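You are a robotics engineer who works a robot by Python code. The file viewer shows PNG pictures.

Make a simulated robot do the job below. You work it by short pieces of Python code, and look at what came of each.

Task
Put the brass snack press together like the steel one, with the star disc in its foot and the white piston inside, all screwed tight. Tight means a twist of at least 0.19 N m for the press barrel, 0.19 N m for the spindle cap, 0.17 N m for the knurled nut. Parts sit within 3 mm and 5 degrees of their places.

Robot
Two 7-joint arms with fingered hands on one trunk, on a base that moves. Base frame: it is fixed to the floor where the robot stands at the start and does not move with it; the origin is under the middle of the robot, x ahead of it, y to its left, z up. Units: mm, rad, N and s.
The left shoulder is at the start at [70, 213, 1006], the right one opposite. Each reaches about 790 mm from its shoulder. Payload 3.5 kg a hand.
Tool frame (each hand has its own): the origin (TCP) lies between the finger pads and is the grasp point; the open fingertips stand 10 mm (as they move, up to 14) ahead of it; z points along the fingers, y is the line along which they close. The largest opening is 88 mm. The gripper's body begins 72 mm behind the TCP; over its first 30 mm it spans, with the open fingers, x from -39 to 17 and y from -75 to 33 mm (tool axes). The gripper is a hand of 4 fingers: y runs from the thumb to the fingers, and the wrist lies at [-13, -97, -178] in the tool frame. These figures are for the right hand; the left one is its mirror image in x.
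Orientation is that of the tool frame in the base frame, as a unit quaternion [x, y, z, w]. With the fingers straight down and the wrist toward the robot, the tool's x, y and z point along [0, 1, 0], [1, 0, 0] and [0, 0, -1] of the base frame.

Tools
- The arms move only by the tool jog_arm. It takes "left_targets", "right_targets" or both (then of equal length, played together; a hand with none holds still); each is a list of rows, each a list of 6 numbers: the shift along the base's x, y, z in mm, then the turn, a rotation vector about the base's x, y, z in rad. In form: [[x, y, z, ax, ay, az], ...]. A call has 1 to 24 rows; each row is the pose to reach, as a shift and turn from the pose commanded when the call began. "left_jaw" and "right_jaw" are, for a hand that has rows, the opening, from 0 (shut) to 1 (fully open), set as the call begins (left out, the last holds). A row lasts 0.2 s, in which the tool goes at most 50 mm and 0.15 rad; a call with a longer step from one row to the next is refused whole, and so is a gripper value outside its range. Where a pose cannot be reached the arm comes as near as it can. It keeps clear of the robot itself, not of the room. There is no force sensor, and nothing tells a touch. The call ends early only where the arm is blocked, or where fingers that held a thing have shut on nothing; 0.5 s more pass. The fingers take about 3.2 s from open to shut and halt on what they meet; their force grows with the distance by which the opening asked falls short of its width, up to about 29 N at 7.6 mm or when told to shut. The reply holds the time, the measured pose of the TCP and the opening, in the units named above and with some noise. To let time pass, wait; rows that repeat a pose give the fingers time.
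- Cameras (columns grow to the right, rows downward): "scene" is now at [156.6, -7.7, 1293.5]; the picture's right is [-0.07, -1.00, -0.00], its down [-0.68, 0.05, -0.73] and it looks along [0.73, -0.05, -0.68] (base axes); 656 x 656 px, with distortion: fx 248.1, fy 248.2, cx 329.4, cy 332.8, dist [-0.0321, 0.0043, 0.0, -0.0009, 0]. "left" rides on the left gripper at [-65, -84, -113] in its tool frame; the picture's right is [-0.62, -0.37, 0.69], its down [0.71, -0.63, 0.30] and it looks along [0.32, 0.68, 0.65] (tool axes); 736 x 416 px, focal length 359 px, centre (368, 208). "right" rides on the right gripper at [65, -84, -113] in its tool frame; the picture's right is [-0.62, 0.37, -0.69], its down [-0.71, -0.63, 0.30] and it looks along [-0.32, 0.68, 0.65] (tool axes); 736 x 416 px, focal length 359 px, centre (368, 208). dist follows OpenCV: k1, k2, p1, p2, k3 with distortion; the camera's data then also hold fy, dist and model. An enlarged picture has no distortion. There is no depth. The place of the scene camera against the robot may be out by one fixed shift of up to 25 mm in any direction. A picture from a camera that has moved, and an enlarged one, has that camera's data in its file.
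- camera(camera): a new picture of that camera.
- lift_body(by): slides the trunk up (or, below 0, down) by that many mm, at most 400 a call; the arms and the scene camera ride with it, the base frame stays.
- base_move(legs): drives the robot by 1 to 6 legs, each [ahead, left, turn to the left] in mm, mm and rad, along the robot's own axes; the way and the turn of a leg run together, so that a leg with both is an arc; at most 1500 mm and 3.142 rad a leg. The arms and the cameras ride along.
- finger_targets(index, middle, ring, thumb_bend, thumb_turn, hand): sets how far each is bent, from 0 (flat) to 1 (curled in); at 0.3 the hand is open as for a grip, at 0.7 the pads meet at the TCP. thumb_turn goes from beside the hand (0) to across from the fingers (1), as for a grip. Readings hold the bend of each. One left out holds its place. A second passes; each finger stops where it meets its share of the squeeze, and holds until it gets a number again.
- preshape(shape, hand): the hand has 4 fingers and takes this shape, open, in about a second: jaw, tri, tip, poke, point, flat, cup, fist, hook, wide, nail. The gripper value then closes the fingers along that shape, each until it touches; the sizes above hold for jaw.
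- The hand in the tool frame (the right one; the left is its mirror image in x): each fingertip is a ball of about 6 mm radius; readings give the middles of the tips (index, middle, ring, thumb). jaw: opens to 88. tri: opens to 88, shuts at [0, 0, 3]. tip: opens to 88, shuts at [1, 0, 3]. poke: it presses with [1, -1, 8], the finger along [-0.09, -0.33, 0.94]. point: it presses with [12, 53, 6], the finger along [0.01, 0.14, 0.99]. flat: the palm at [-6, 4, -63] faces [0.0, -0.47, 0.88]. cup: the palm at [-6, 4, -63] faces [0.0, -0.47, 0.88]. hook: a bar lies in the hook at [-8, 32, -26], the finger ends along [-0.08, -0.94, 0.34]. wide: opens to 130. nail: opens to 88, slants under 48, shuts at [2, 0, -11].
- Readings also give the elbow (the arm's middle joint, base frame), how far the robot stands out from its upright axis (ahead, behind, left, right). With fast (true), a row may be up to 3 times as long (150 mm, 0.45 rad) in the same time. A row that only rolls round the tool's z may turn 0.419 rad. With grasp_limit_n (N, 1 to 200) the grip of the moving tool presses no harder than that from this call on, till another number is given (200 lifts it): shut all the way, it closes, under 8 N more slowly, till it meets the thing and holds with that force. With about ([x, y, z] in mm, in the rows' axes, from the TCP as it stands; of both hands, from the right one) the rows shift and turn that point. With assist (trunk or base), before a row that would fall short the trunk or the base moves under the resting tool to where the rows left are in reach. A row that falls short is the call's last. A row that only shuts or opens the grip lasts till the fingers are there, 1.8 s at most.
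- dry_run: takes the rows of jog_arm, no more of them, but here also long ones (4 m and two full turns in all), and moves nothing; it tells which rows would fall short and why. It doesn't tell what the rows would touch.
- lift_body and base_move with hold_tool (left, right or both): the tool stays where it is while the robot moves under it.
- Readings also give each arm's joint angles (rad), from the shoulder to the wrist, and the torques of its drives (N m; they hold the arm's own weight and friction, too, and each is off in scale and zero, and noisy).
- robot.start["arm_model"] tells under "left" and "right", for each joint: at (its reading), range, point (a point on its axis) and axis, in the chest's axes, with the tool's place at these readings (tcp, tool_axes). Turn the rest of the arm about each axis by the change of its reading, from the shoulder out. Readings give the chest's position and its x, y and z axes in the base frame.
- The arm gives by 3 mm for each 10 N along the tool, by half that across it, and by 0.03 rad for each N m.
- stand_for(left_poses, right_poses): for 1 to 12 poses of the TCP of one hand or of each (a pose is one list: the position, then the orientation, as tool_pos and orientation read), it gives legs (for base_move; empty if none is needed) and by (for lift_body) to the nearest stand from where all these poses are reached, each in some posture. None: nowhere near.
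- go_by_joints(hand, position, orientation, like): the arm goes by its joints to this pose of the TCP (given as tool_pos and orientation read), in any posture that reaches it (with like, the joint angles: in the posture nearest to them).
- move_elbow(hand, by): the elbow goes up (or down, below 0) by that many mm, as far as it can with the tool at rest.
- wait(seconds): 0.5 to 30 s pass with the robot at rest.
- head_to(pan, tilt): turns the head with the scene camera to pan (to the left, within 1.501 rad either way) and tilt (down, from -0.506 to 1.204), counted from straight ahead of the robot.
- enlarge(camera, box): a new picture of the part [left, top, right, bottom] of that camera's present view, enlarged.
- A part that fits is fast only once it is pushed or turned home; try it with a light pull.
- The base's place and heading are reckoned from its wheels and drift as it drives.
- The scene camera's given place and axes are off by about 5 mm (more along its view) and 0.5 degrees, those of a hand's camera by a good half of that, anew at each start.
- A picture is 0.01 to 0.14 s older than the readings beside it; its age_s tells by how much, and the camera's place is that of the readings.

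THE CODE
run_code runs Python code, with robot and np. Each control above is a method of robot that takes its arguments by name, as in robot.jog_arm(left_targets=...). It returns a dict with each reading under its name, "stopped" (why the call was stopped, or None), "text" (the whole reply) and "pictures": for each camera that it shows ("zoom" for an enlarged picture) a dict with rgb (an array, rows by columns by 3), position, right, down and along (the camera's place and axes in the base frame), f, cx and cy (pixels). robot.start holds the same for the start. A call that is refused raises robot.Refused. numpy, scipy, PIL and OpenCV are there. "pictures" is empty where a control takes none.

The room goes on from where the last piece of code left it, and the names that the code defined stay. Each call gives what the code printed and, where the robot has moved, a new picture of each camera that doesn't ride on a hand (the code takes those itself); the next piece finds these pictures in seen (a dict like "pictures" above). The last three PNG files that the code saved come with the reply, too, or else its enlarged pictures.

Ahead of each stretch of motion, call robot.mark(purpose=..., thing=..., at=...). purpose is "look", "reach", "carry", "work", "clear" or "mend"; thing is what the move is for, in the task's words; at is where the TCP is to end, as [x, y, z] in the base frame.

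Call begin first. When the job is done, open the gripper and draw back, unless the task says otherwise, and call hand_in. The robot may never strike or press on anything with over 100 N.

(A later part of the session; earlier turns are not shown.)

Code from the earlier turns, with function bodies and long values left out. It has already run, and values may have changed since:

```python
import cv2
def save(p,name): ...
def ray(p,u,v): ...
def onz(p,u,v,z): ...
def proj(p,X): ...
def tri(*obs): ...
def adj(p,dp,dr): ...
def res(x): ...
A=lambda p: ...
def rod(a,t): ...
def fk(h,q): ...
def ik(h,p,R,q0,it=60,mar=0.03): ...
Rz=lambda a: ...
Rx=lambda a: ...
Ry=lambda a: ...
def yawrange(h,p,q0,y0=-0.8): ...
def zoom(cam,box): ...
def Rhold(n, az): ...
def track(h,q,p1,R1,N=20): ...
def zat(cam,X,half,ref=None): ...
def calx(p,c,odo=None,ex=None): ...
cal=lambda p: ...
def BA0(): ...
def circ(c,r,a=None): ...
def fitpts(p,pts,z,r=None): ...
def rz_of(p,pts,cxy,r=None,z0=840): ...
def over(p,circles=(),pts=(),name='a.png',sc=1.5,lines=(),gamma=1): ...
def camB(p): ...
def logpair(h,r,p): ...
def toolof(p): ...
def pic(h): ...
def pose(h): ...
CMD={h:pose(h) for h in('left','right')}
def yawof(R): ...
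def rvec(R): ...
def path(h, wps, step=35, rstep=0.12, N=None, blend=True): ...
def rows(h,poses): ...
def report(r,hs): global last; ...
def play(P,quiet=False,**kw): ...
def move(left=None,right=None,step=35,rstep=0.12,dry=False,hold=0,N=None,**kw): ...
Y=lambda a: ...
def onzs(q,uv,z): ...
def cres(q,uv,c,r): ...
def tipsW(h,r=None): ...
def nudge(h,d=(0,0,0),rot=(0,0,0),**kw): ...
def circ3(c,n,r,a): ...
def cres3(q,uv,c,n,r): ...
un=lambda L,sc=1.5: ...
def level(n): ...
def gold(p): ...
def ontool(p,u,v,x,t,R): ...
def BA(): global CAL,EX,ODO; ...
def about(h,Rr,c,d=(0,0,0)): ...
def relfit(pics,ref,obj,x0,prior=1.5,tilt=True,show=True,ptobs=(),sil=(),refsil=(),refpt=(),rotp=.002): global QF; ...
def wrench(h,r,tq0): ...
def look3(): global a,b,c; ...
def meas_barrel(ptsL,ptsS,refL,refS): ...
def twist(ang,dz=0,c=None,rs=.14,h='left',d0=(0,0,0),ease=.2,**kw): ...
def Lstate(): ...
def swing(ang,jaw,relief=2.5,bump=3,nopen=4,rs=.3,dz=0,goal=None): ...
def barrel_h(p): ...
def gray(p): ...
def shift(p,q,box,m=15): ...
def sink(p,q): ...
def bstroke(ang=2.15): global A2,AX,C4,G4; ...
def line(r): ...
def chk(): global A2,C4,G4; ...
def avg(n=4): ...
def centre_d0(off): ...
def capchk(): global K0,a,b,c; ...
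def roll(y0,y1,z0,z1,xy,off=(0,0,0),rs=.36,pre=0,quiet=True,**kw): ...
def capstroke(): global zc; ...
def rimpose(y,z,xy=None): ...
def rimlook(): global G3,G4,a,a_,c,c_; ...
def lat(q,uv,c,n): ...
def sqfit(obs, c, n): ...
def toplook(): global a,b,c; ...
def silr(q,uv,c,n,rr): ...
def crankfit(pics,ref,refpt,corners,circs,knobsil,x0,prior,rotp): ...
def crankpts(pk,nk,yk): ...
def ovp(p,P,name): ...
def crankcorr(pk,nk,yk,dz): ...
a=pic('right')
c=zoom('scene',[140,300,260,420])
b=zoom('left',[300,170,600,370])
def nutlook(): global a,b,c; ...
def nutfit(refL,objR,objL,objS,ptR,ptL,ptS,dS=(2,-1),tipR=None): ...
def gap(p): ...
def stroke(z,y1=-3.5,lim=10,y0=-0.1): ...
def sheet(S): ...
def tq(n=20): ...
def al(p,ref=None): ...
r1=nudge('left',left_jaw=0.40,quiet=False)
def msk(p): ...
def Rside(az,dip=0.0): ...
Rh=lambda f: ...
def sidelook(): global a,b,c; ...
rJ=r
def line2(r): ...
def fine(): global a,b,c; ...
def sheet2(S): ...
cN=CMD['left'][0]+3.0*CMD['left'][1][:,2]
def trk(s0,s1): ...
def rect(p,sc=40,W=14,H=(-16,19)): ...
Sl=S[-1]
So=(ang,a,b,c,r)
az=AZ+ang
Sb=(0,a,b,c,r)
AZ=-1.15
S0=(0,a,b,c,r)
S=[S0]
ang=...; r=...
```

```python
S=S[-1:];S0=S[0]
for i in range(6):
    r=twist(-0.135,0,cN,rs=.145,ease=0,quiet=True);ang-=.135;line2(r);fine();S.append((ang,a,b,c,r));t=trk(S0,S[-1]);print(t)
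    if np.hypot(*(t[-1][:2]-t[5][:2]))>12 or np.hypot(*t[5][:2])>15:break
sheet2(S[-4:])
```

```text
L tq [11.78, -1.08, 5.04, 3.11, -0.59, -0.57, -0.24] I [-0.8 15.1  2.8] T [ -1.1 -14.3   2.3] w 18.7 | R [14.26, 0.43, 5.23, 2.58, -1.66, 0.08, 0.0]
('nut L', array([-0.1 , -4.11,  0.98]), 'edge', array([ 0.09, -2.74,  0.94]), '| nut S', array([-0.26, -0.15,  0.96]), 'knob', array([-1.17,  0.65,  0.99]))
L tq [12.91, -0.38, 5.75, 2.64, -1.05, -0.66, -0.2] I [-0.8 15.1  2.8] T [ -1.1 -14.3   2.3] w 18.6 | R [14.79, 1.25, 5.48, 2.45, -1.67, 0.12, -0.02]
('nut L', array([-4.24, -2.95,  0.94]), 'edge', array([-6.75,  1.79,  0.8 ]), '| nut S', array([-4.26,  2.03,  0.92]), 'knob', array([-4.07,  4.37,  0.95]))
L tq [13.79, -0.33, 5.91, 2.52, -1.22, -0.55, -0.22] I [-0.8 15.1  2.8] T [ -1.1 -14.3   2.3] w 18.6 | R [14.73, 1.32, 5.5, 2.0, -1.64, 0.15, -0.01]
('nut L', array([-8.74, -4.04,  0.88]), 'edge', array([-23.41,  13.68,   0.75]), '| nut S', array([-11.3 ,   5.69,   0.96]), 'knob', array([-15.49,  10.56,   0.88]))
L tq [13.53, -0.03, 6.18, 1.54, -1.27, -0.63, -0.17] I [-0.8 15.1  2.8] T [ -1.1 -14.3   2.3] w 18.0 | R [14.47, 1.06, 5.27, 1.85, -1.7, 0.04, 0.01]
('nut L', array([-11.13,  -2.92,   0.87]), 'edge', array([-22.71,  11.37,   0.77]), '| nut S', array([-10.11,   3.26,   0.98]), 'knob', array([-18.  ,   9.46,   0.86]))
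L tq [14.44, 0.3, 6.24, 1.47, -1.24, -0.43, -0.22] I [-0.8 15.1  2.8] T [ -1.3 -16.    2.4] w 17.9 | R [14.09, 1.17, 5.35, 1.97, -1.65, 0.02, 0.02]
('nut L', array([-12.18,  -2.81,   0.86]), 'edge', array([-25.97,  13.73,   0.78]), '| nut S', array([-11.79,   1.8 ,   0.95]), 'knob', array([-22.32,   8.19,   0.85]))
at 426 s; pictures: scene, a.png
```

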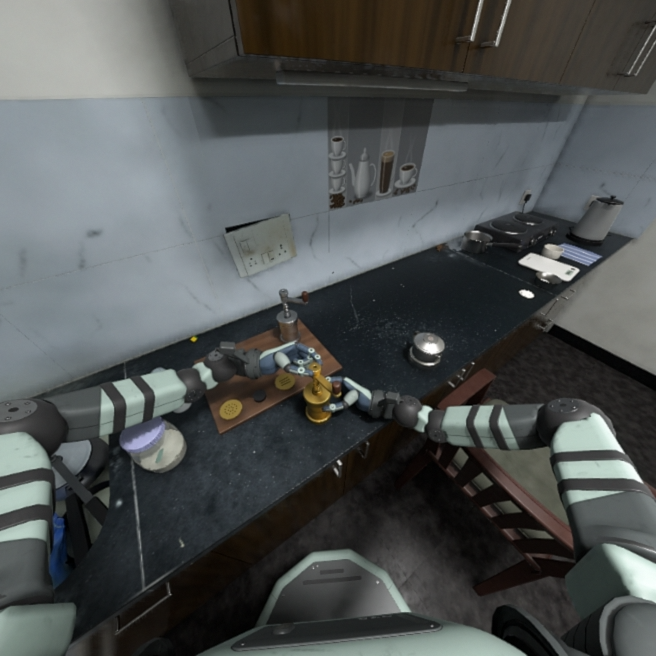

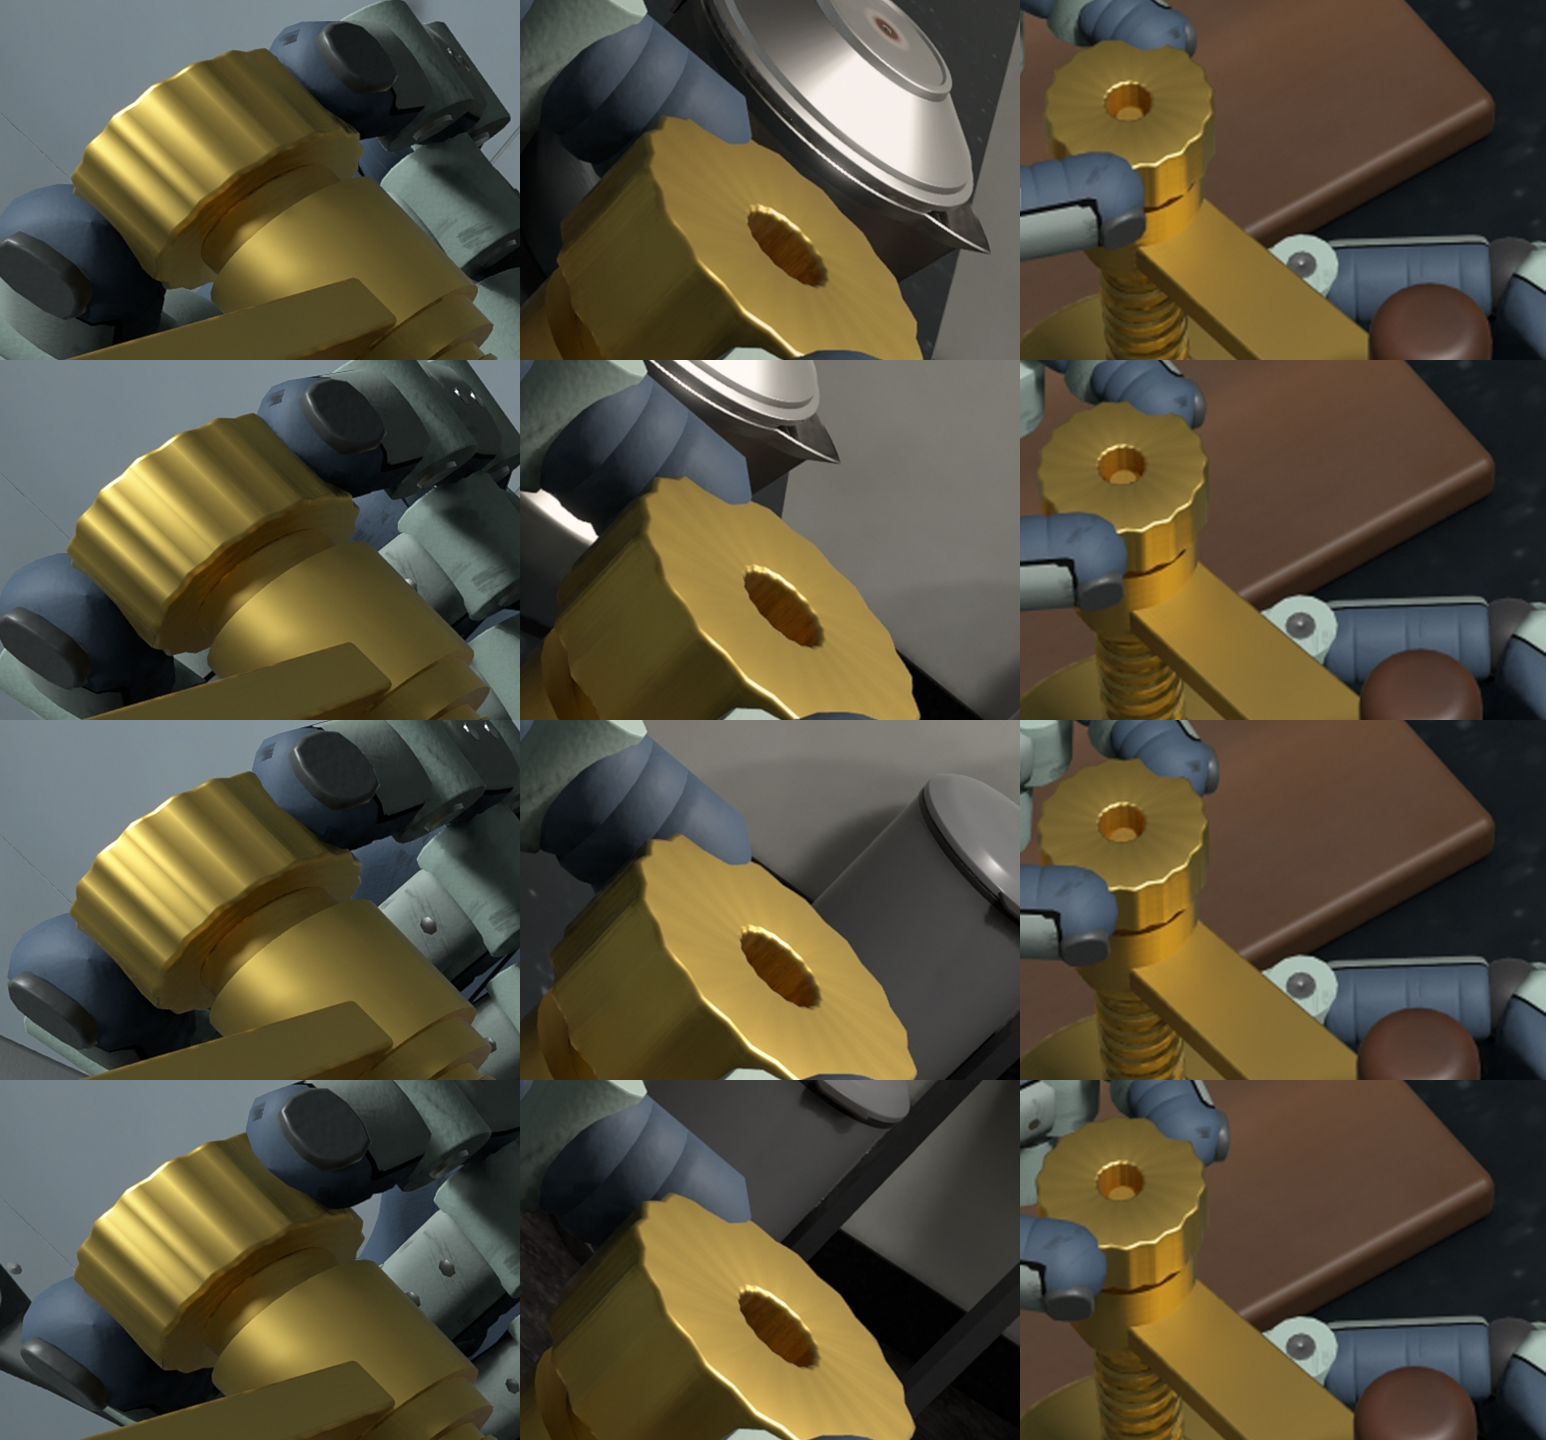

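```python
cRef=S[-1][3]
def nutphase(c,show=False):
    s=shift(cRef,c,(200,203,262,258),40);u0,v0=230.5+s[0],231+s[1]
    q=c;X0=onz(q,u0,v0,1005.)
    th=np.radians(np.arange(0,360,1.));rs=np.arange(10.5,14.6,.08)
    X=X0+rs[:,None,None]*np.stack([np.cos(th),np.sin(th),0*th],1)[None]
    uv=proj(q,X.reshape(-1,3)).reshape(len(rs),len(th),2).astype(np.float32)
    P=cv2.remap(c['rgb'],uv[...,0],uv[...,1],cv2.INTER_CUBIC)
    k=shift(cRef,c,(470,410,585,480),60)
    K=onz(q,527+k[0],447+k[1],1012.)
    return P,np.arctan2(*(K-X0)[1::-1]),X0
out=[nutphase(s[3]) for s in S]
save(np.ascontiguousarray(np.vstack([cv2.resize(o[0],None,fx=3,fy=2,interpolation=cv2.INTER_CUBIC) for o in out])),'d.png')
for o in out:print(round(o[1],3),o[2])
```

```text
-2.406 [ 705.066   -0.592 1005.   ]
-2.411 [ 705.227   -0.638 1005.   ]
-2.417 [ 704.934   -0.445 1005.   ]
-2.421 [ 704.199    0.764 1005.   ]
-2.427 [ 704.5      0.691 1005.   ]
-2.431 [ 704.944    0.759 1005.   ]
at 426 s; pictures: d.png
```

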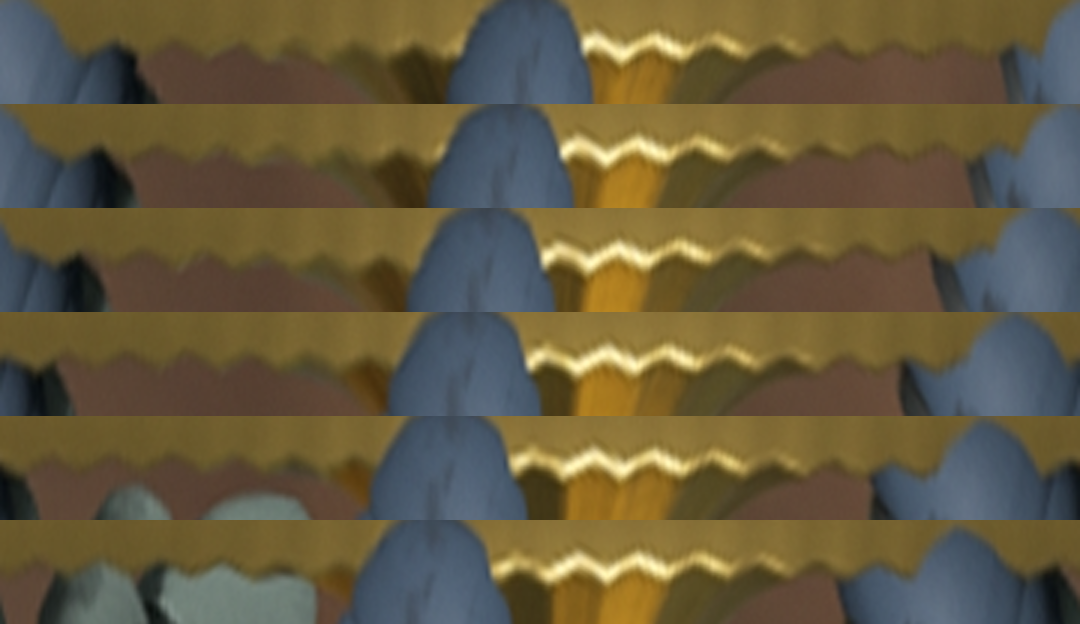

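```python
def ph(P):
    g=P.astype(float).sum(2)[:,195:256];g=g-np.median(g[:10],0);w=np.clip(g-0.6*g[12:40].max(0),0,None)[12:40];rr=(w*np.arange(12,40)[:,None]).sum(0)/w.sum(0)
    th=np.radians(np.arange(195,256));A_=np.c_[np.ones(len(th)),th,np.cos(18*th),np.sin(18*th)];x=np.linalg.lstsq(A_,rr,rcond=None)[0]
    return np.arctan2(x[3],x[2])/18
def dph(p0,p1):return (p1-p0+0.25)%(2*np.pi/18)-0.25
P_=[ph(o[0]) for o in out];print([round(dph(P_[i],P_[i+1]),3) for i in range(len(P_)-1)])
ALL=list(S);pp=P_[-1];S=S[-1:]
for i in range(3):
    kw=dict(left_jaw=0,grasp_limit_n=20,) if i==0 else {}
    r=twist(-0.135,-0.4,cN,rs=.145,ease=0,quiet=True,**kw);ang-=.135;line2(r);fine();S.append((ang,a,b,c,r));ALL.append(S[-1]);t=trk(S0,S[-1])
    o=nutphase(c);p1=ph(o[0]);print('dnut',round(dph(pp,p1),3),'crank',round(o[1],3),o[2],t[1]);pp=p1
    if np.hypot(*t[5][:2])>24:break
sheet2(S[-4:])
```

```text
[np.float64(-0.096), np.float64(-0.112), np.float64(-0.067), np.float64(-0.079), np.float64(-0.088)]
L tq [9.17, 0.99, 0.13, -2.81, 2.0, 0.83, -0.58] I [-3.5 -0.4 -2.5] T [ 1.7 -5.8 -0.5] w 10.6 | R [12.68, -0.79, 4.94, 4.1, -1.65, -1.32, -0.04]
code163:2: RuntimeWarning: invalid value encountered in divide
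  g=P.astype(float).sum(2)[:,195:256];g=g-np.median(g[:10],0);w=np.clip(g-0.6*g[12:40].max(0),0,None)[12:40];rr=(w*np.arange(12,40)[:,None]).sum(0)/w.sum(0)
dnut nan crank -2.398 [ 696.507    2.567 1005.   ] [-27.35   8.74   0.32]
L tq [8.78, 2.01, -0.89, -2.23, 1.88, 0.68, -0.73] I [-2.6 -1.7 -1.3] T [ 2.6 -6.3  2.1] w 6.7 | R [13.23, -0.4, 4.36, 3.97, -1.59, -1.27, -0.05]
dnut nan crank -2.483 [ 701.576    1.823 1005.   ] [-14.28  22.31   0.37]
at 427 s; pictures: scene, a.png
```

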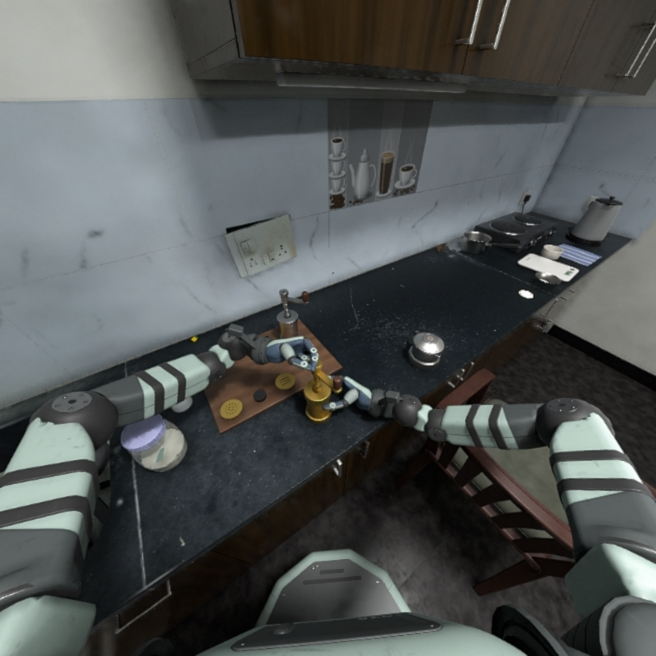

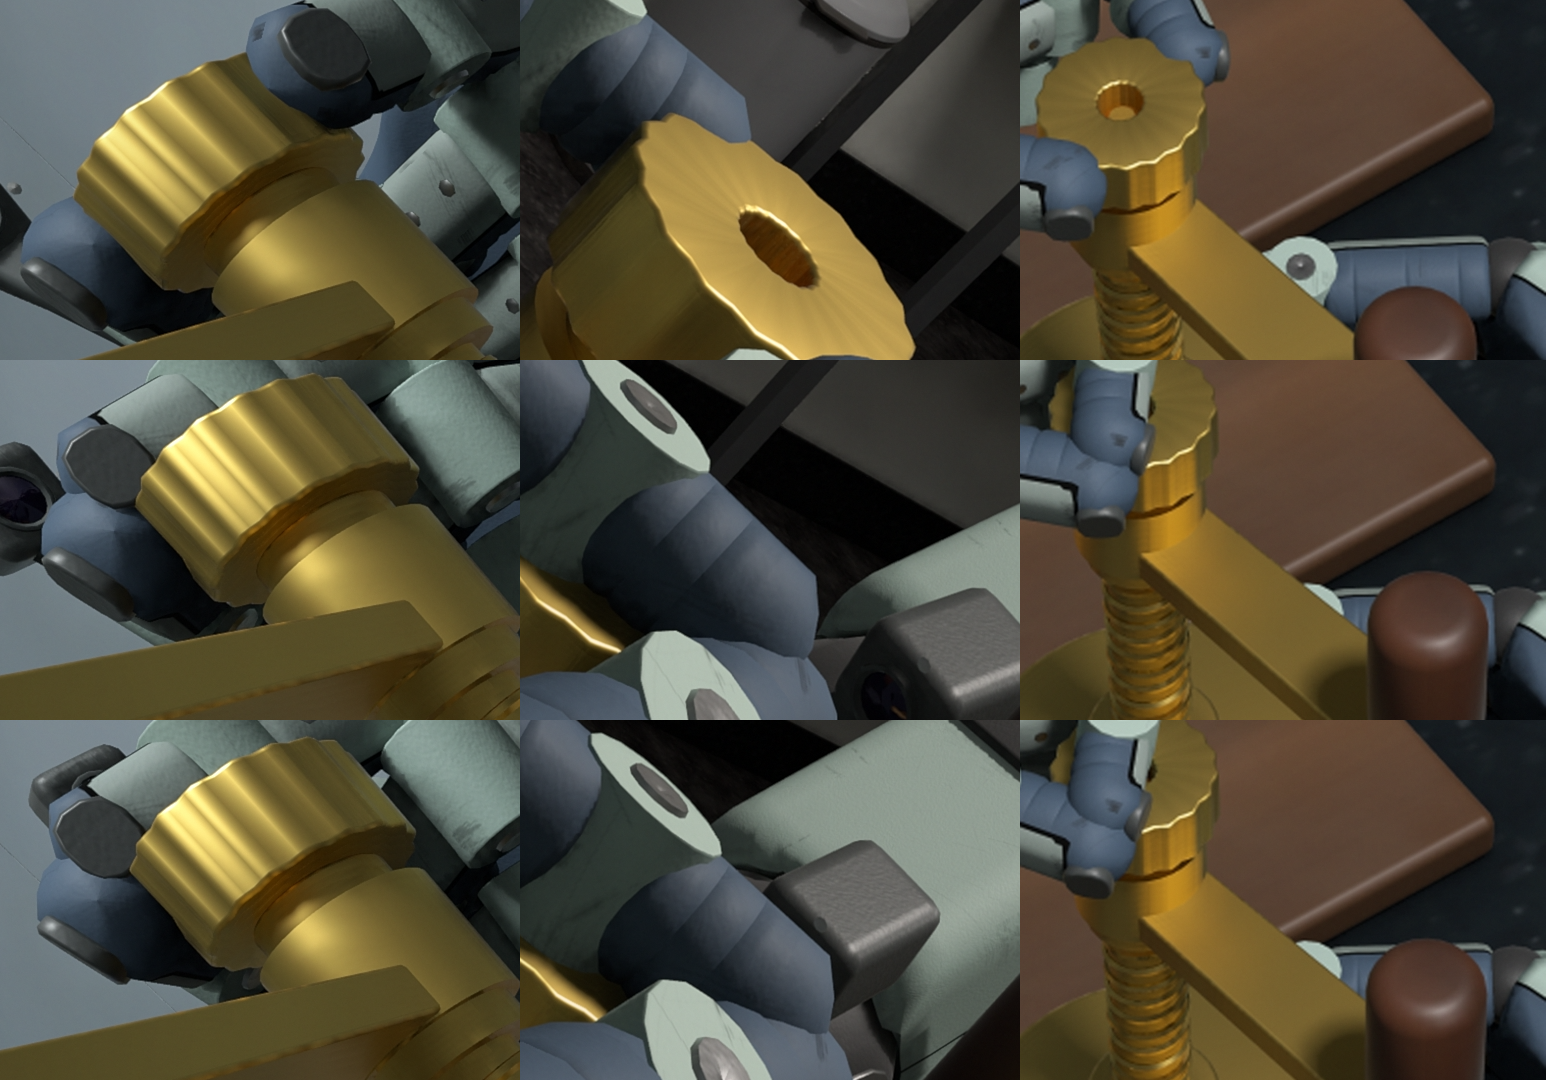

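```python
robot.mark(purpose='mend',thing='knurled nut',at=[float(v) for v in CMD['left'][0]+[0,0,5]])
r=nudge('left',(0,0,5),left_jaw=0.38,grasp_limit_n=10,hold=3);line2(r);print(r['right_fingertips'])
fine();o=nutphase(c);print(ph(o[0]),P_[-1],o[1],o[2]);Sx=(ang,a,b,c,r)
zN2=zoom('right',[75,35,195,103])
sidelook();save(zoom('scene',[280,345,370,435]),'b.png')
```

```text
["left joints allow a turn about the tool's z of: [1.047, -1.92]"]
left t 428.3 pos [ 698.    16.  1010.7] err [-0.7 -0.2  6.5] [-0.01  -0.011 -0.001] yaw -0.93 w 27.7
   tips [[-2.1, 15.7, 1.9], [7.0, -3.0, -45.2], [20.8, -5.5, -51.1], [-0.5, -22.7, 2.3]] bend [0.63, 0.97, 0.98, 0.6, 1.0]
   q [1.477, 0.572, 1.18, 1.246, -0.592, -1.148, 0.147] tq [11.89, -0.4, 2.7, -0.68, 0.69, 0.68, -0.33]
L tq [11.89, -0.4, 2.7, -0.68, 0.69, 0.68, -0.33] I [-2.1 15.7  1.9] T [ -0.5 -22.7   2.3] w 27.7 | R [12.25, -3.62, 4.13, 5.03, -0.73, -1.26, -0.28]
[[4.7, 31.1, 2.8], [-9.2, 30.9, 3.5], [-23.6, 30.2, -0.2], [1.6, -28.7, 2.5]]
nan 0.03209567189919085 -2.4387541354858313 [ 711.166   -0.897 1005.   ]
at 429 s; pictures: scene, a.png, c.png, b.png
```

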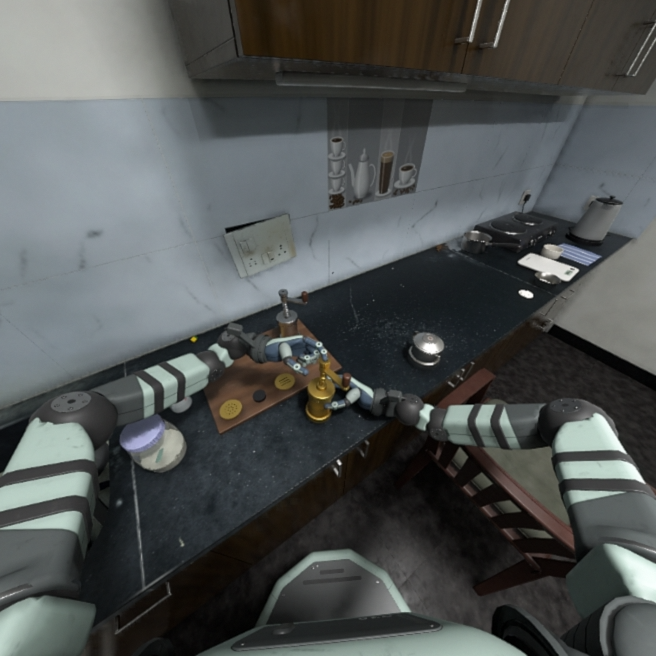

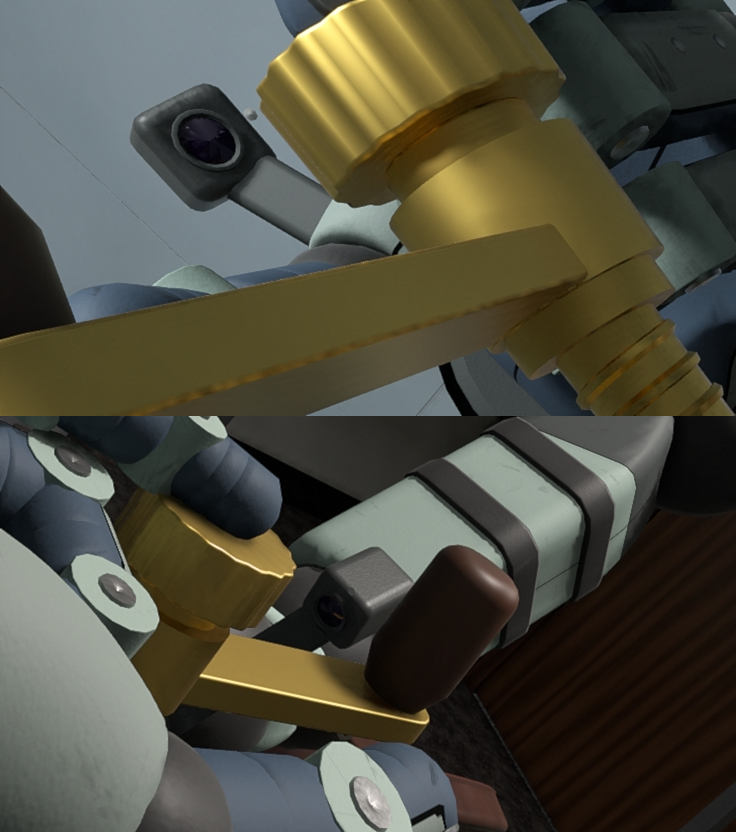

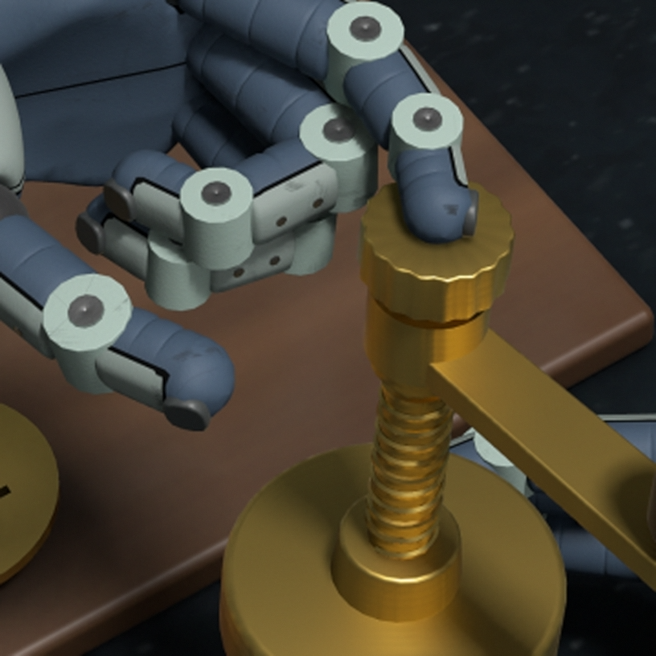

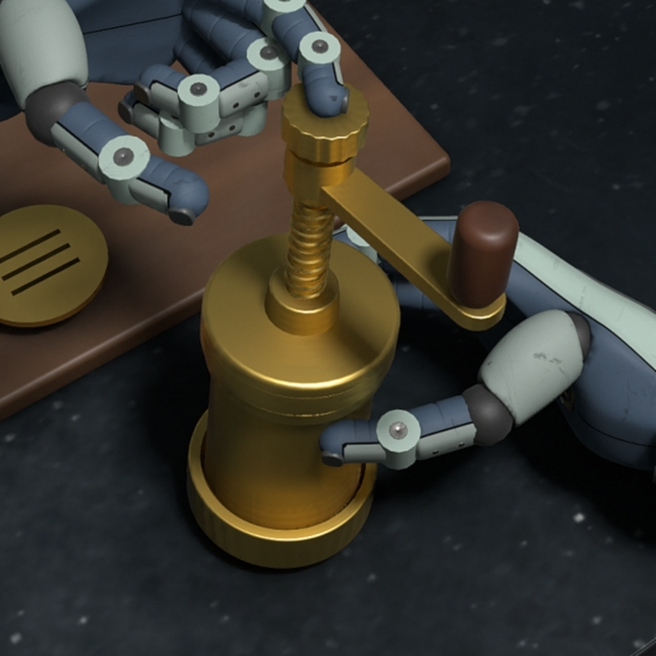

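```python
p,R=CMD['left']
r=play({'left':[(p+np.array(d),R) for d in ([-2.5,3.5,0],[-6,8.5,0],[-10,14,1],[-13,18,3],[-13,18,7])]});line2(r);print(r['right_fingertips'])
sidelook();save(zoom('scene',[280,345,370,435]),'b.png')
```

```text
["left joints allow a turn about the tool's z of: [1.047, -1.92]"]
left t 430.1 pos [ 686.3   36.1 1013.9] err [0.5 1.9 2.7] [-0.003 -0.002  0.003] yaw -0.926 w 40.4
   tips [[2.1, 29.5, 4.4], [7.3, -2.4, -40.2], [21.0, -5.9, -47.0], [-0.5, -22.7, 2.3]] bend [0.48, 0.93, 0.95, 0.54, 1.0]
   q [1.517, 0.651, 1.134, 1.347, -0.597, -1.131, 0.136] tq [16.0, 0.38, 5.64, 0.94, -0.67, 0.17, -0.19]
L tq [16.0, 0.38, 5.64, 0.94, -0.67, 0.17, -0.19] I [ 2.1 29.5  4.4] T [ -0.5 -22.7   2.3] w 40.4 | R [14.41, 1.04, 4.65, 2.22, -1.6, 0.04, 0.0]
[[5.1, 28.2, 3.7], [-8.9, 29.4, 3.2], [-22.0, 28.9, 0.2], [-0.8, -29.1, 1.6]]
at 430 s; pictures: scene, a.png, c.png, b.png
```

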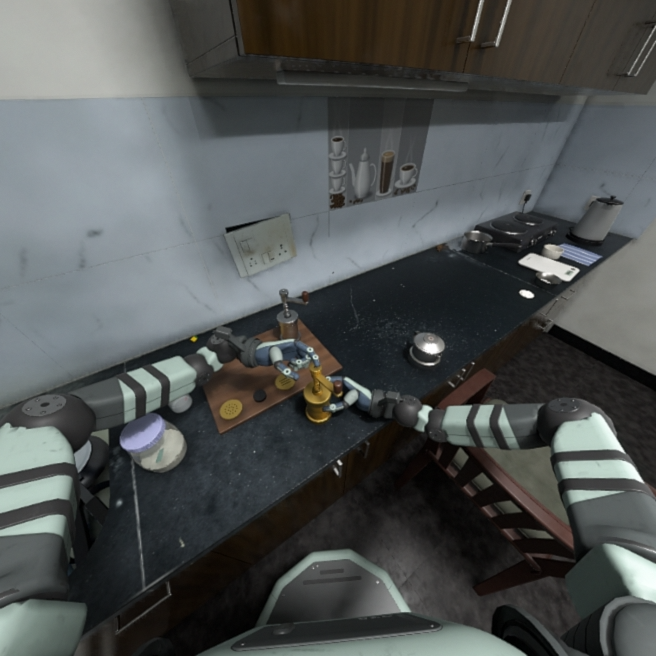

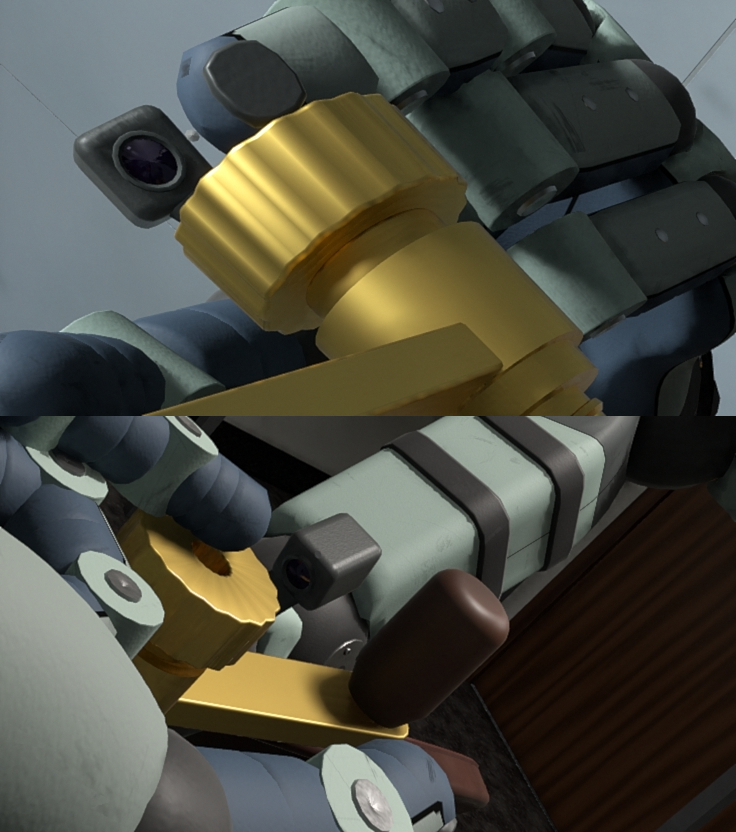

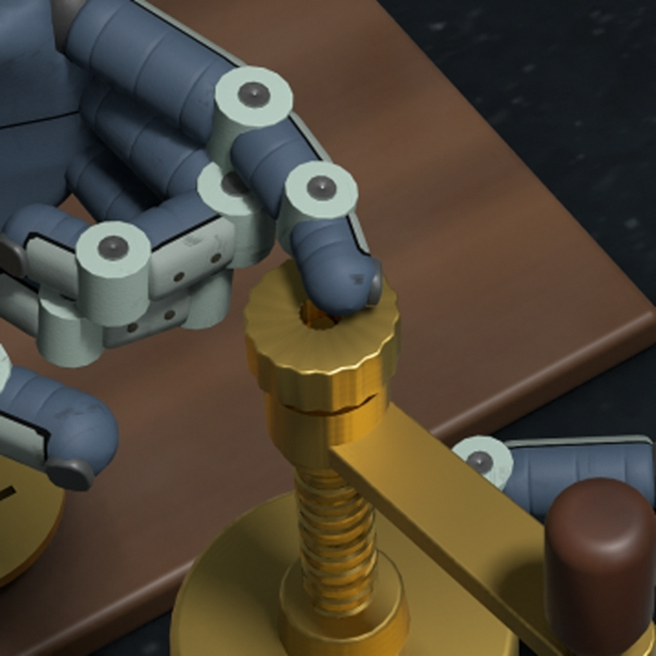

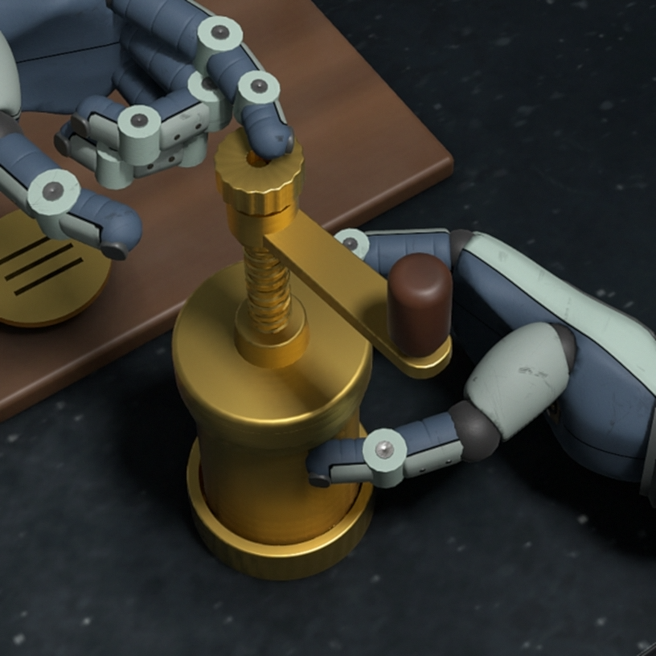

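```python
rF=r
sig=np.array([.35,.4,.2,.18,.08,.1,.03])
def wfit(r,d,n=1,pm=(.08,.08,1),h='left'):
    t,R,Ps,As=fk(h,np.array(r[h+'_joint angles']));J=np.r_[np.cross(As,t-Ps).T/1000,As.T].T
    s=np.sqrt(sig**2*2/n+(0.06*np.array(d))**2);A_=np.r_[J/s[:,None],np.diag(1/np.r_[30,30,30,pm])];C=np.linalg.inv(A_.T@A_)
    return (C@A_.T@np.r_[np.array(d)/s,np.zeros(6)]).round(2),np.sqrt(np.diag(C)).round(2)
T0=np.array(rF['left_joint torques'])
for s in (S[1],S[2],Sx):
    rr=s[4];print(wfit(rr,np.array(rr['left_joint torques'])-T0,pm=(.3,.3,.3)),rr['left_tool_pos'],rr['left_fingertips'][0],np.round(rr['left_tool_pos'][2]-rr['left_fingertips'][0][0],1))
print(rF['left_tool_pos'])
print('side',wfit(ALL[3][4],np.zeros(7),8)[1],wfit(rJ,np.zeros(7),8)[1],'top',wfit(r1,np.zeros(7),8)[1])
im=np.hstack([rect(s[1],16,W=26,H=(-4,22)) for s in (ALL[0],ALL[5])]).copy()
for v in range(0,im.shape[0],32):im[v,::9]=(255,0,0)
save(im,'d.png')
```

```text
(array([  7.44,   0.39, -16.16,  -0.11,   0.01,  -0.33]), array([1.25, 1.1 , 0.85, 0.26, 0.07, 0.26])) [696.0, 16.4, 1008.8] [-3.5, -0.4, -2.5] 1012.3
(array([  6.43,   0.28, -18.96,  -0.05,  -0.04,  -0.03]), array([1.29, 1.05, 0.88, 0.25, 0.1 , 0.26])) [696.1, 16.0, 1008.6] [-2.6, -1.7, -1.3] 1011.2
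(array([ 4.67, -2.65, -9.49, -0.07,  0.1 , -0.19]), array([1.23, 1.  , 0.72, 0.24, 0.09, 0.26])) [697.8, 18.1, 1009.8] [-2.1, 15.7, 1.9] 1011.9
[684.7, 36.0, 1013.2]
side [0.51 0.46 0.25 0.07 0.02 0.12] [0.43 0.66 0.25 0.05 0.05 0.14] top [0.41 0.3  0.27 0.07 0.07 0.04]
at 430 s; pictures: d.png
```

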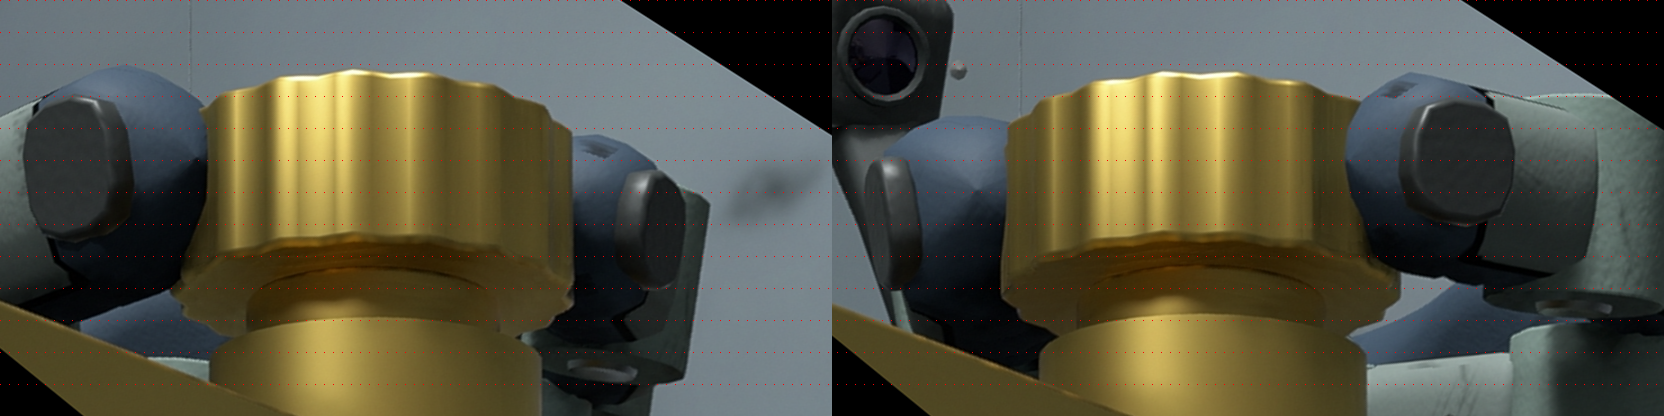

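```python
AZ=-1.25;R0=Rside(AZ);p,R=CMD['left']
cN=np.array([cN[0],cN[1]+0.2,998.4]);pg=cN-3.0*R0[:,2]
robot.mark(purpose='reach',thing='knurled nut',at=[float(v) for v in pg])
Rm=Rside(-1.9)
r=move(left=[(cN-5*Rm[:,2]+[0,0,15],Rm),(cN-4*Rside(-1.5)[:,2]+[0,0,3],Rside(-1.5)),(pg,R0)],rstep=.135,left_jaw=0.42);line2(r)
fine();Sb=(0,a,b,c,r);o=nutphase(c);print(ph(o[0]),P_[-1],o[1],o[2])
sidelook()
```

```text
["left joints allow a turn about the tool's z of: [3.491, -0.349]"]
left t 433.4 pos [ 696.8   19.7 1000.5] err [1.4 2.1 2.1] [ 0.002  0.003 -0.   ] yaw 0.321 w 37.2
   tips [[0.2, 24.2, 2.9], [7.3, -2.4, -40.2], [21.0, -5.9, -47.0], [-0.6, -25.0, 2.0]] bend [0.53, 0.93, 0.95, 0.52, 1.0]
   q [1.381, 0.836, 1.023, 2.29, -0.916, 0.628, -0.684] tq [11.38, 0.38, 5.25, 3.1, -0.64, -0.38, -0.16]
L tq [11.38, 0.38, 5.25, 3.1, -0.64, -0.38, -0.16] I [ 0.2 24.2  2.9] T [ -0.6 -25.    2. ] w 37.2 | R [14.02, 1.2, 5.05, 1.88, -1.67, -0.05, 0.02]
0.07520178807496454 0.03209567189919085 -2.409060940743582 [ 705.088   -0.184 1005.   ]
at 433 s; pictures: scene, a.png, c.png
```

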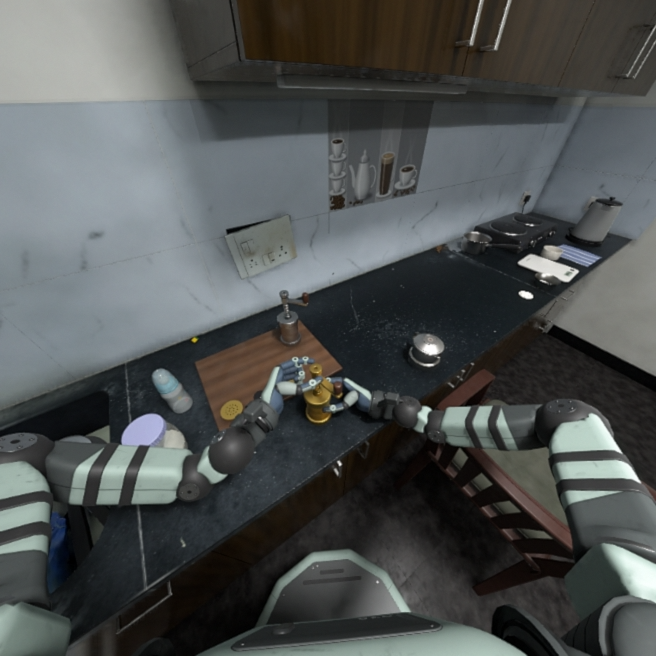

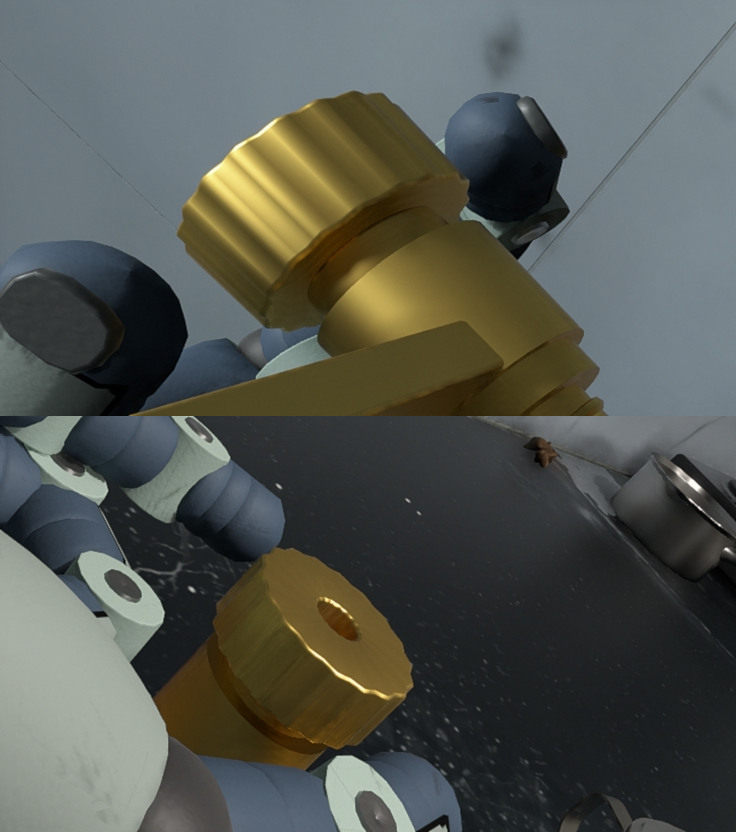

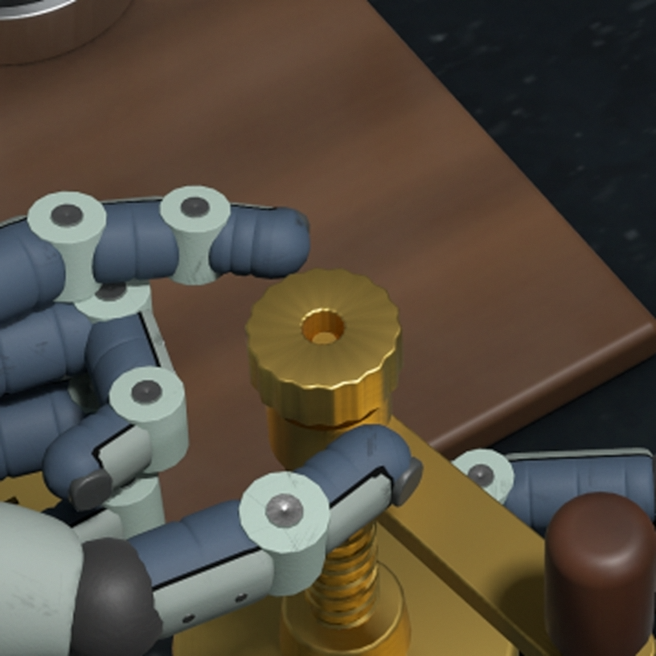

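```python
robot.mark(purpose='work',thing='knurled nut',at=[float(v) for v in CMD['left'][0]])
def rfing():return zoom('right',[270,150,470,390])
ang=0;F0=rfing()
r=nudge('left',left_jaw=0,grasp_limit_n=11,quiet=True);line2(r);fine();S0=(0,a,b,c,r,rfing());S=[S0];ALL2=[S0]
o=nutphase(c);pp=ph(o[0]);print(pp,o[1],o[2])
def step(da=-0.135,dz=0,**kw):
    global ang,pp,r
    r=twist(da,dz,cN,rs=.145,ease=0,quiet=True,**kw);ang+=da;line2(r);fine();S.append((ang,a,b,c,r,rfing()));ALL2.append(S[-1])
    h=shift(S0[2],b,(325,240,425,335),30);o=nutphase(c);p1=ph(o[0]);print('   dnut',round(dph(pp,p1),3),'crank',round(o[1],3),o[2][:2].round(1),h,r['left_tool_pos']);pp=p1
    T=np.array(r['left_fingertips']);return T[0,1]-T[3,1]>26 and np.hypot(*h[:2])<22
for i in range(3):
    if not step(**(dict(left_jaw=0,grasp_limit_n=15) if i==0 else {})):break
sheet2(S[-4:])
```

```text
L tq [10.33, 0.05, 4.59, 4.11, -0.37, -0.67, -0.29] I [ 0.3 14.2  3.9] T [  0.6 -16.4   2.2] w 17.2 | R [14.52, 1.25, 5.42, 2.17, -1.75, 0.01, 0.08]
nan -2.4090985457672813 [ 704.921   -0.201 1005.   ]
L tq [12.49, -0.01, 6.18, 4.14, -1.29, -0.97, -0.13] I [-2.7 13.1  3. ] T [ -0.2 -17.1   3.7] w 17.1 | R [14.53, 1.37, 5.27, 2.28, -1.66, 0.13, 0.0]
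   dnut nan crank -2.424 [705.   -0.1] [12.26 -3.06  0.95] [698.3, 19.1, 999.6]
L tq [10.73, -1.35, 5.34, 3.7, -0.9, -0.77, -0.26] I [ 0.1 13.   3.1] T [  0.3 -17.8   3.3] w 16.2 | R [13.71, 0.2, 5.46, 2.22, -1.68, -0.16, 0.06]
   dnut -0.023 crank -2.442 [705.1  -0.6] [10.14 17.92  0.9 ] [697.9, 18.3, 1000.9]
L tq [11.56, -1.57, 5.07, 3.02, -0.4, -0.73, -0.21] I [ 0.1 13.   3.1] T [ -0.6 -15.2   1.6] w 17.1 | R [14.02, -0.19, 5.37, 2.51, -1.47, 0.12, 0.04]
   dnut 0.031 crank -2.424 [704.5  -3.1] [30.    7.49  0.65] [697.8, 20.5, 1000.1]
at 437 s; pictures: scene, a.png
```

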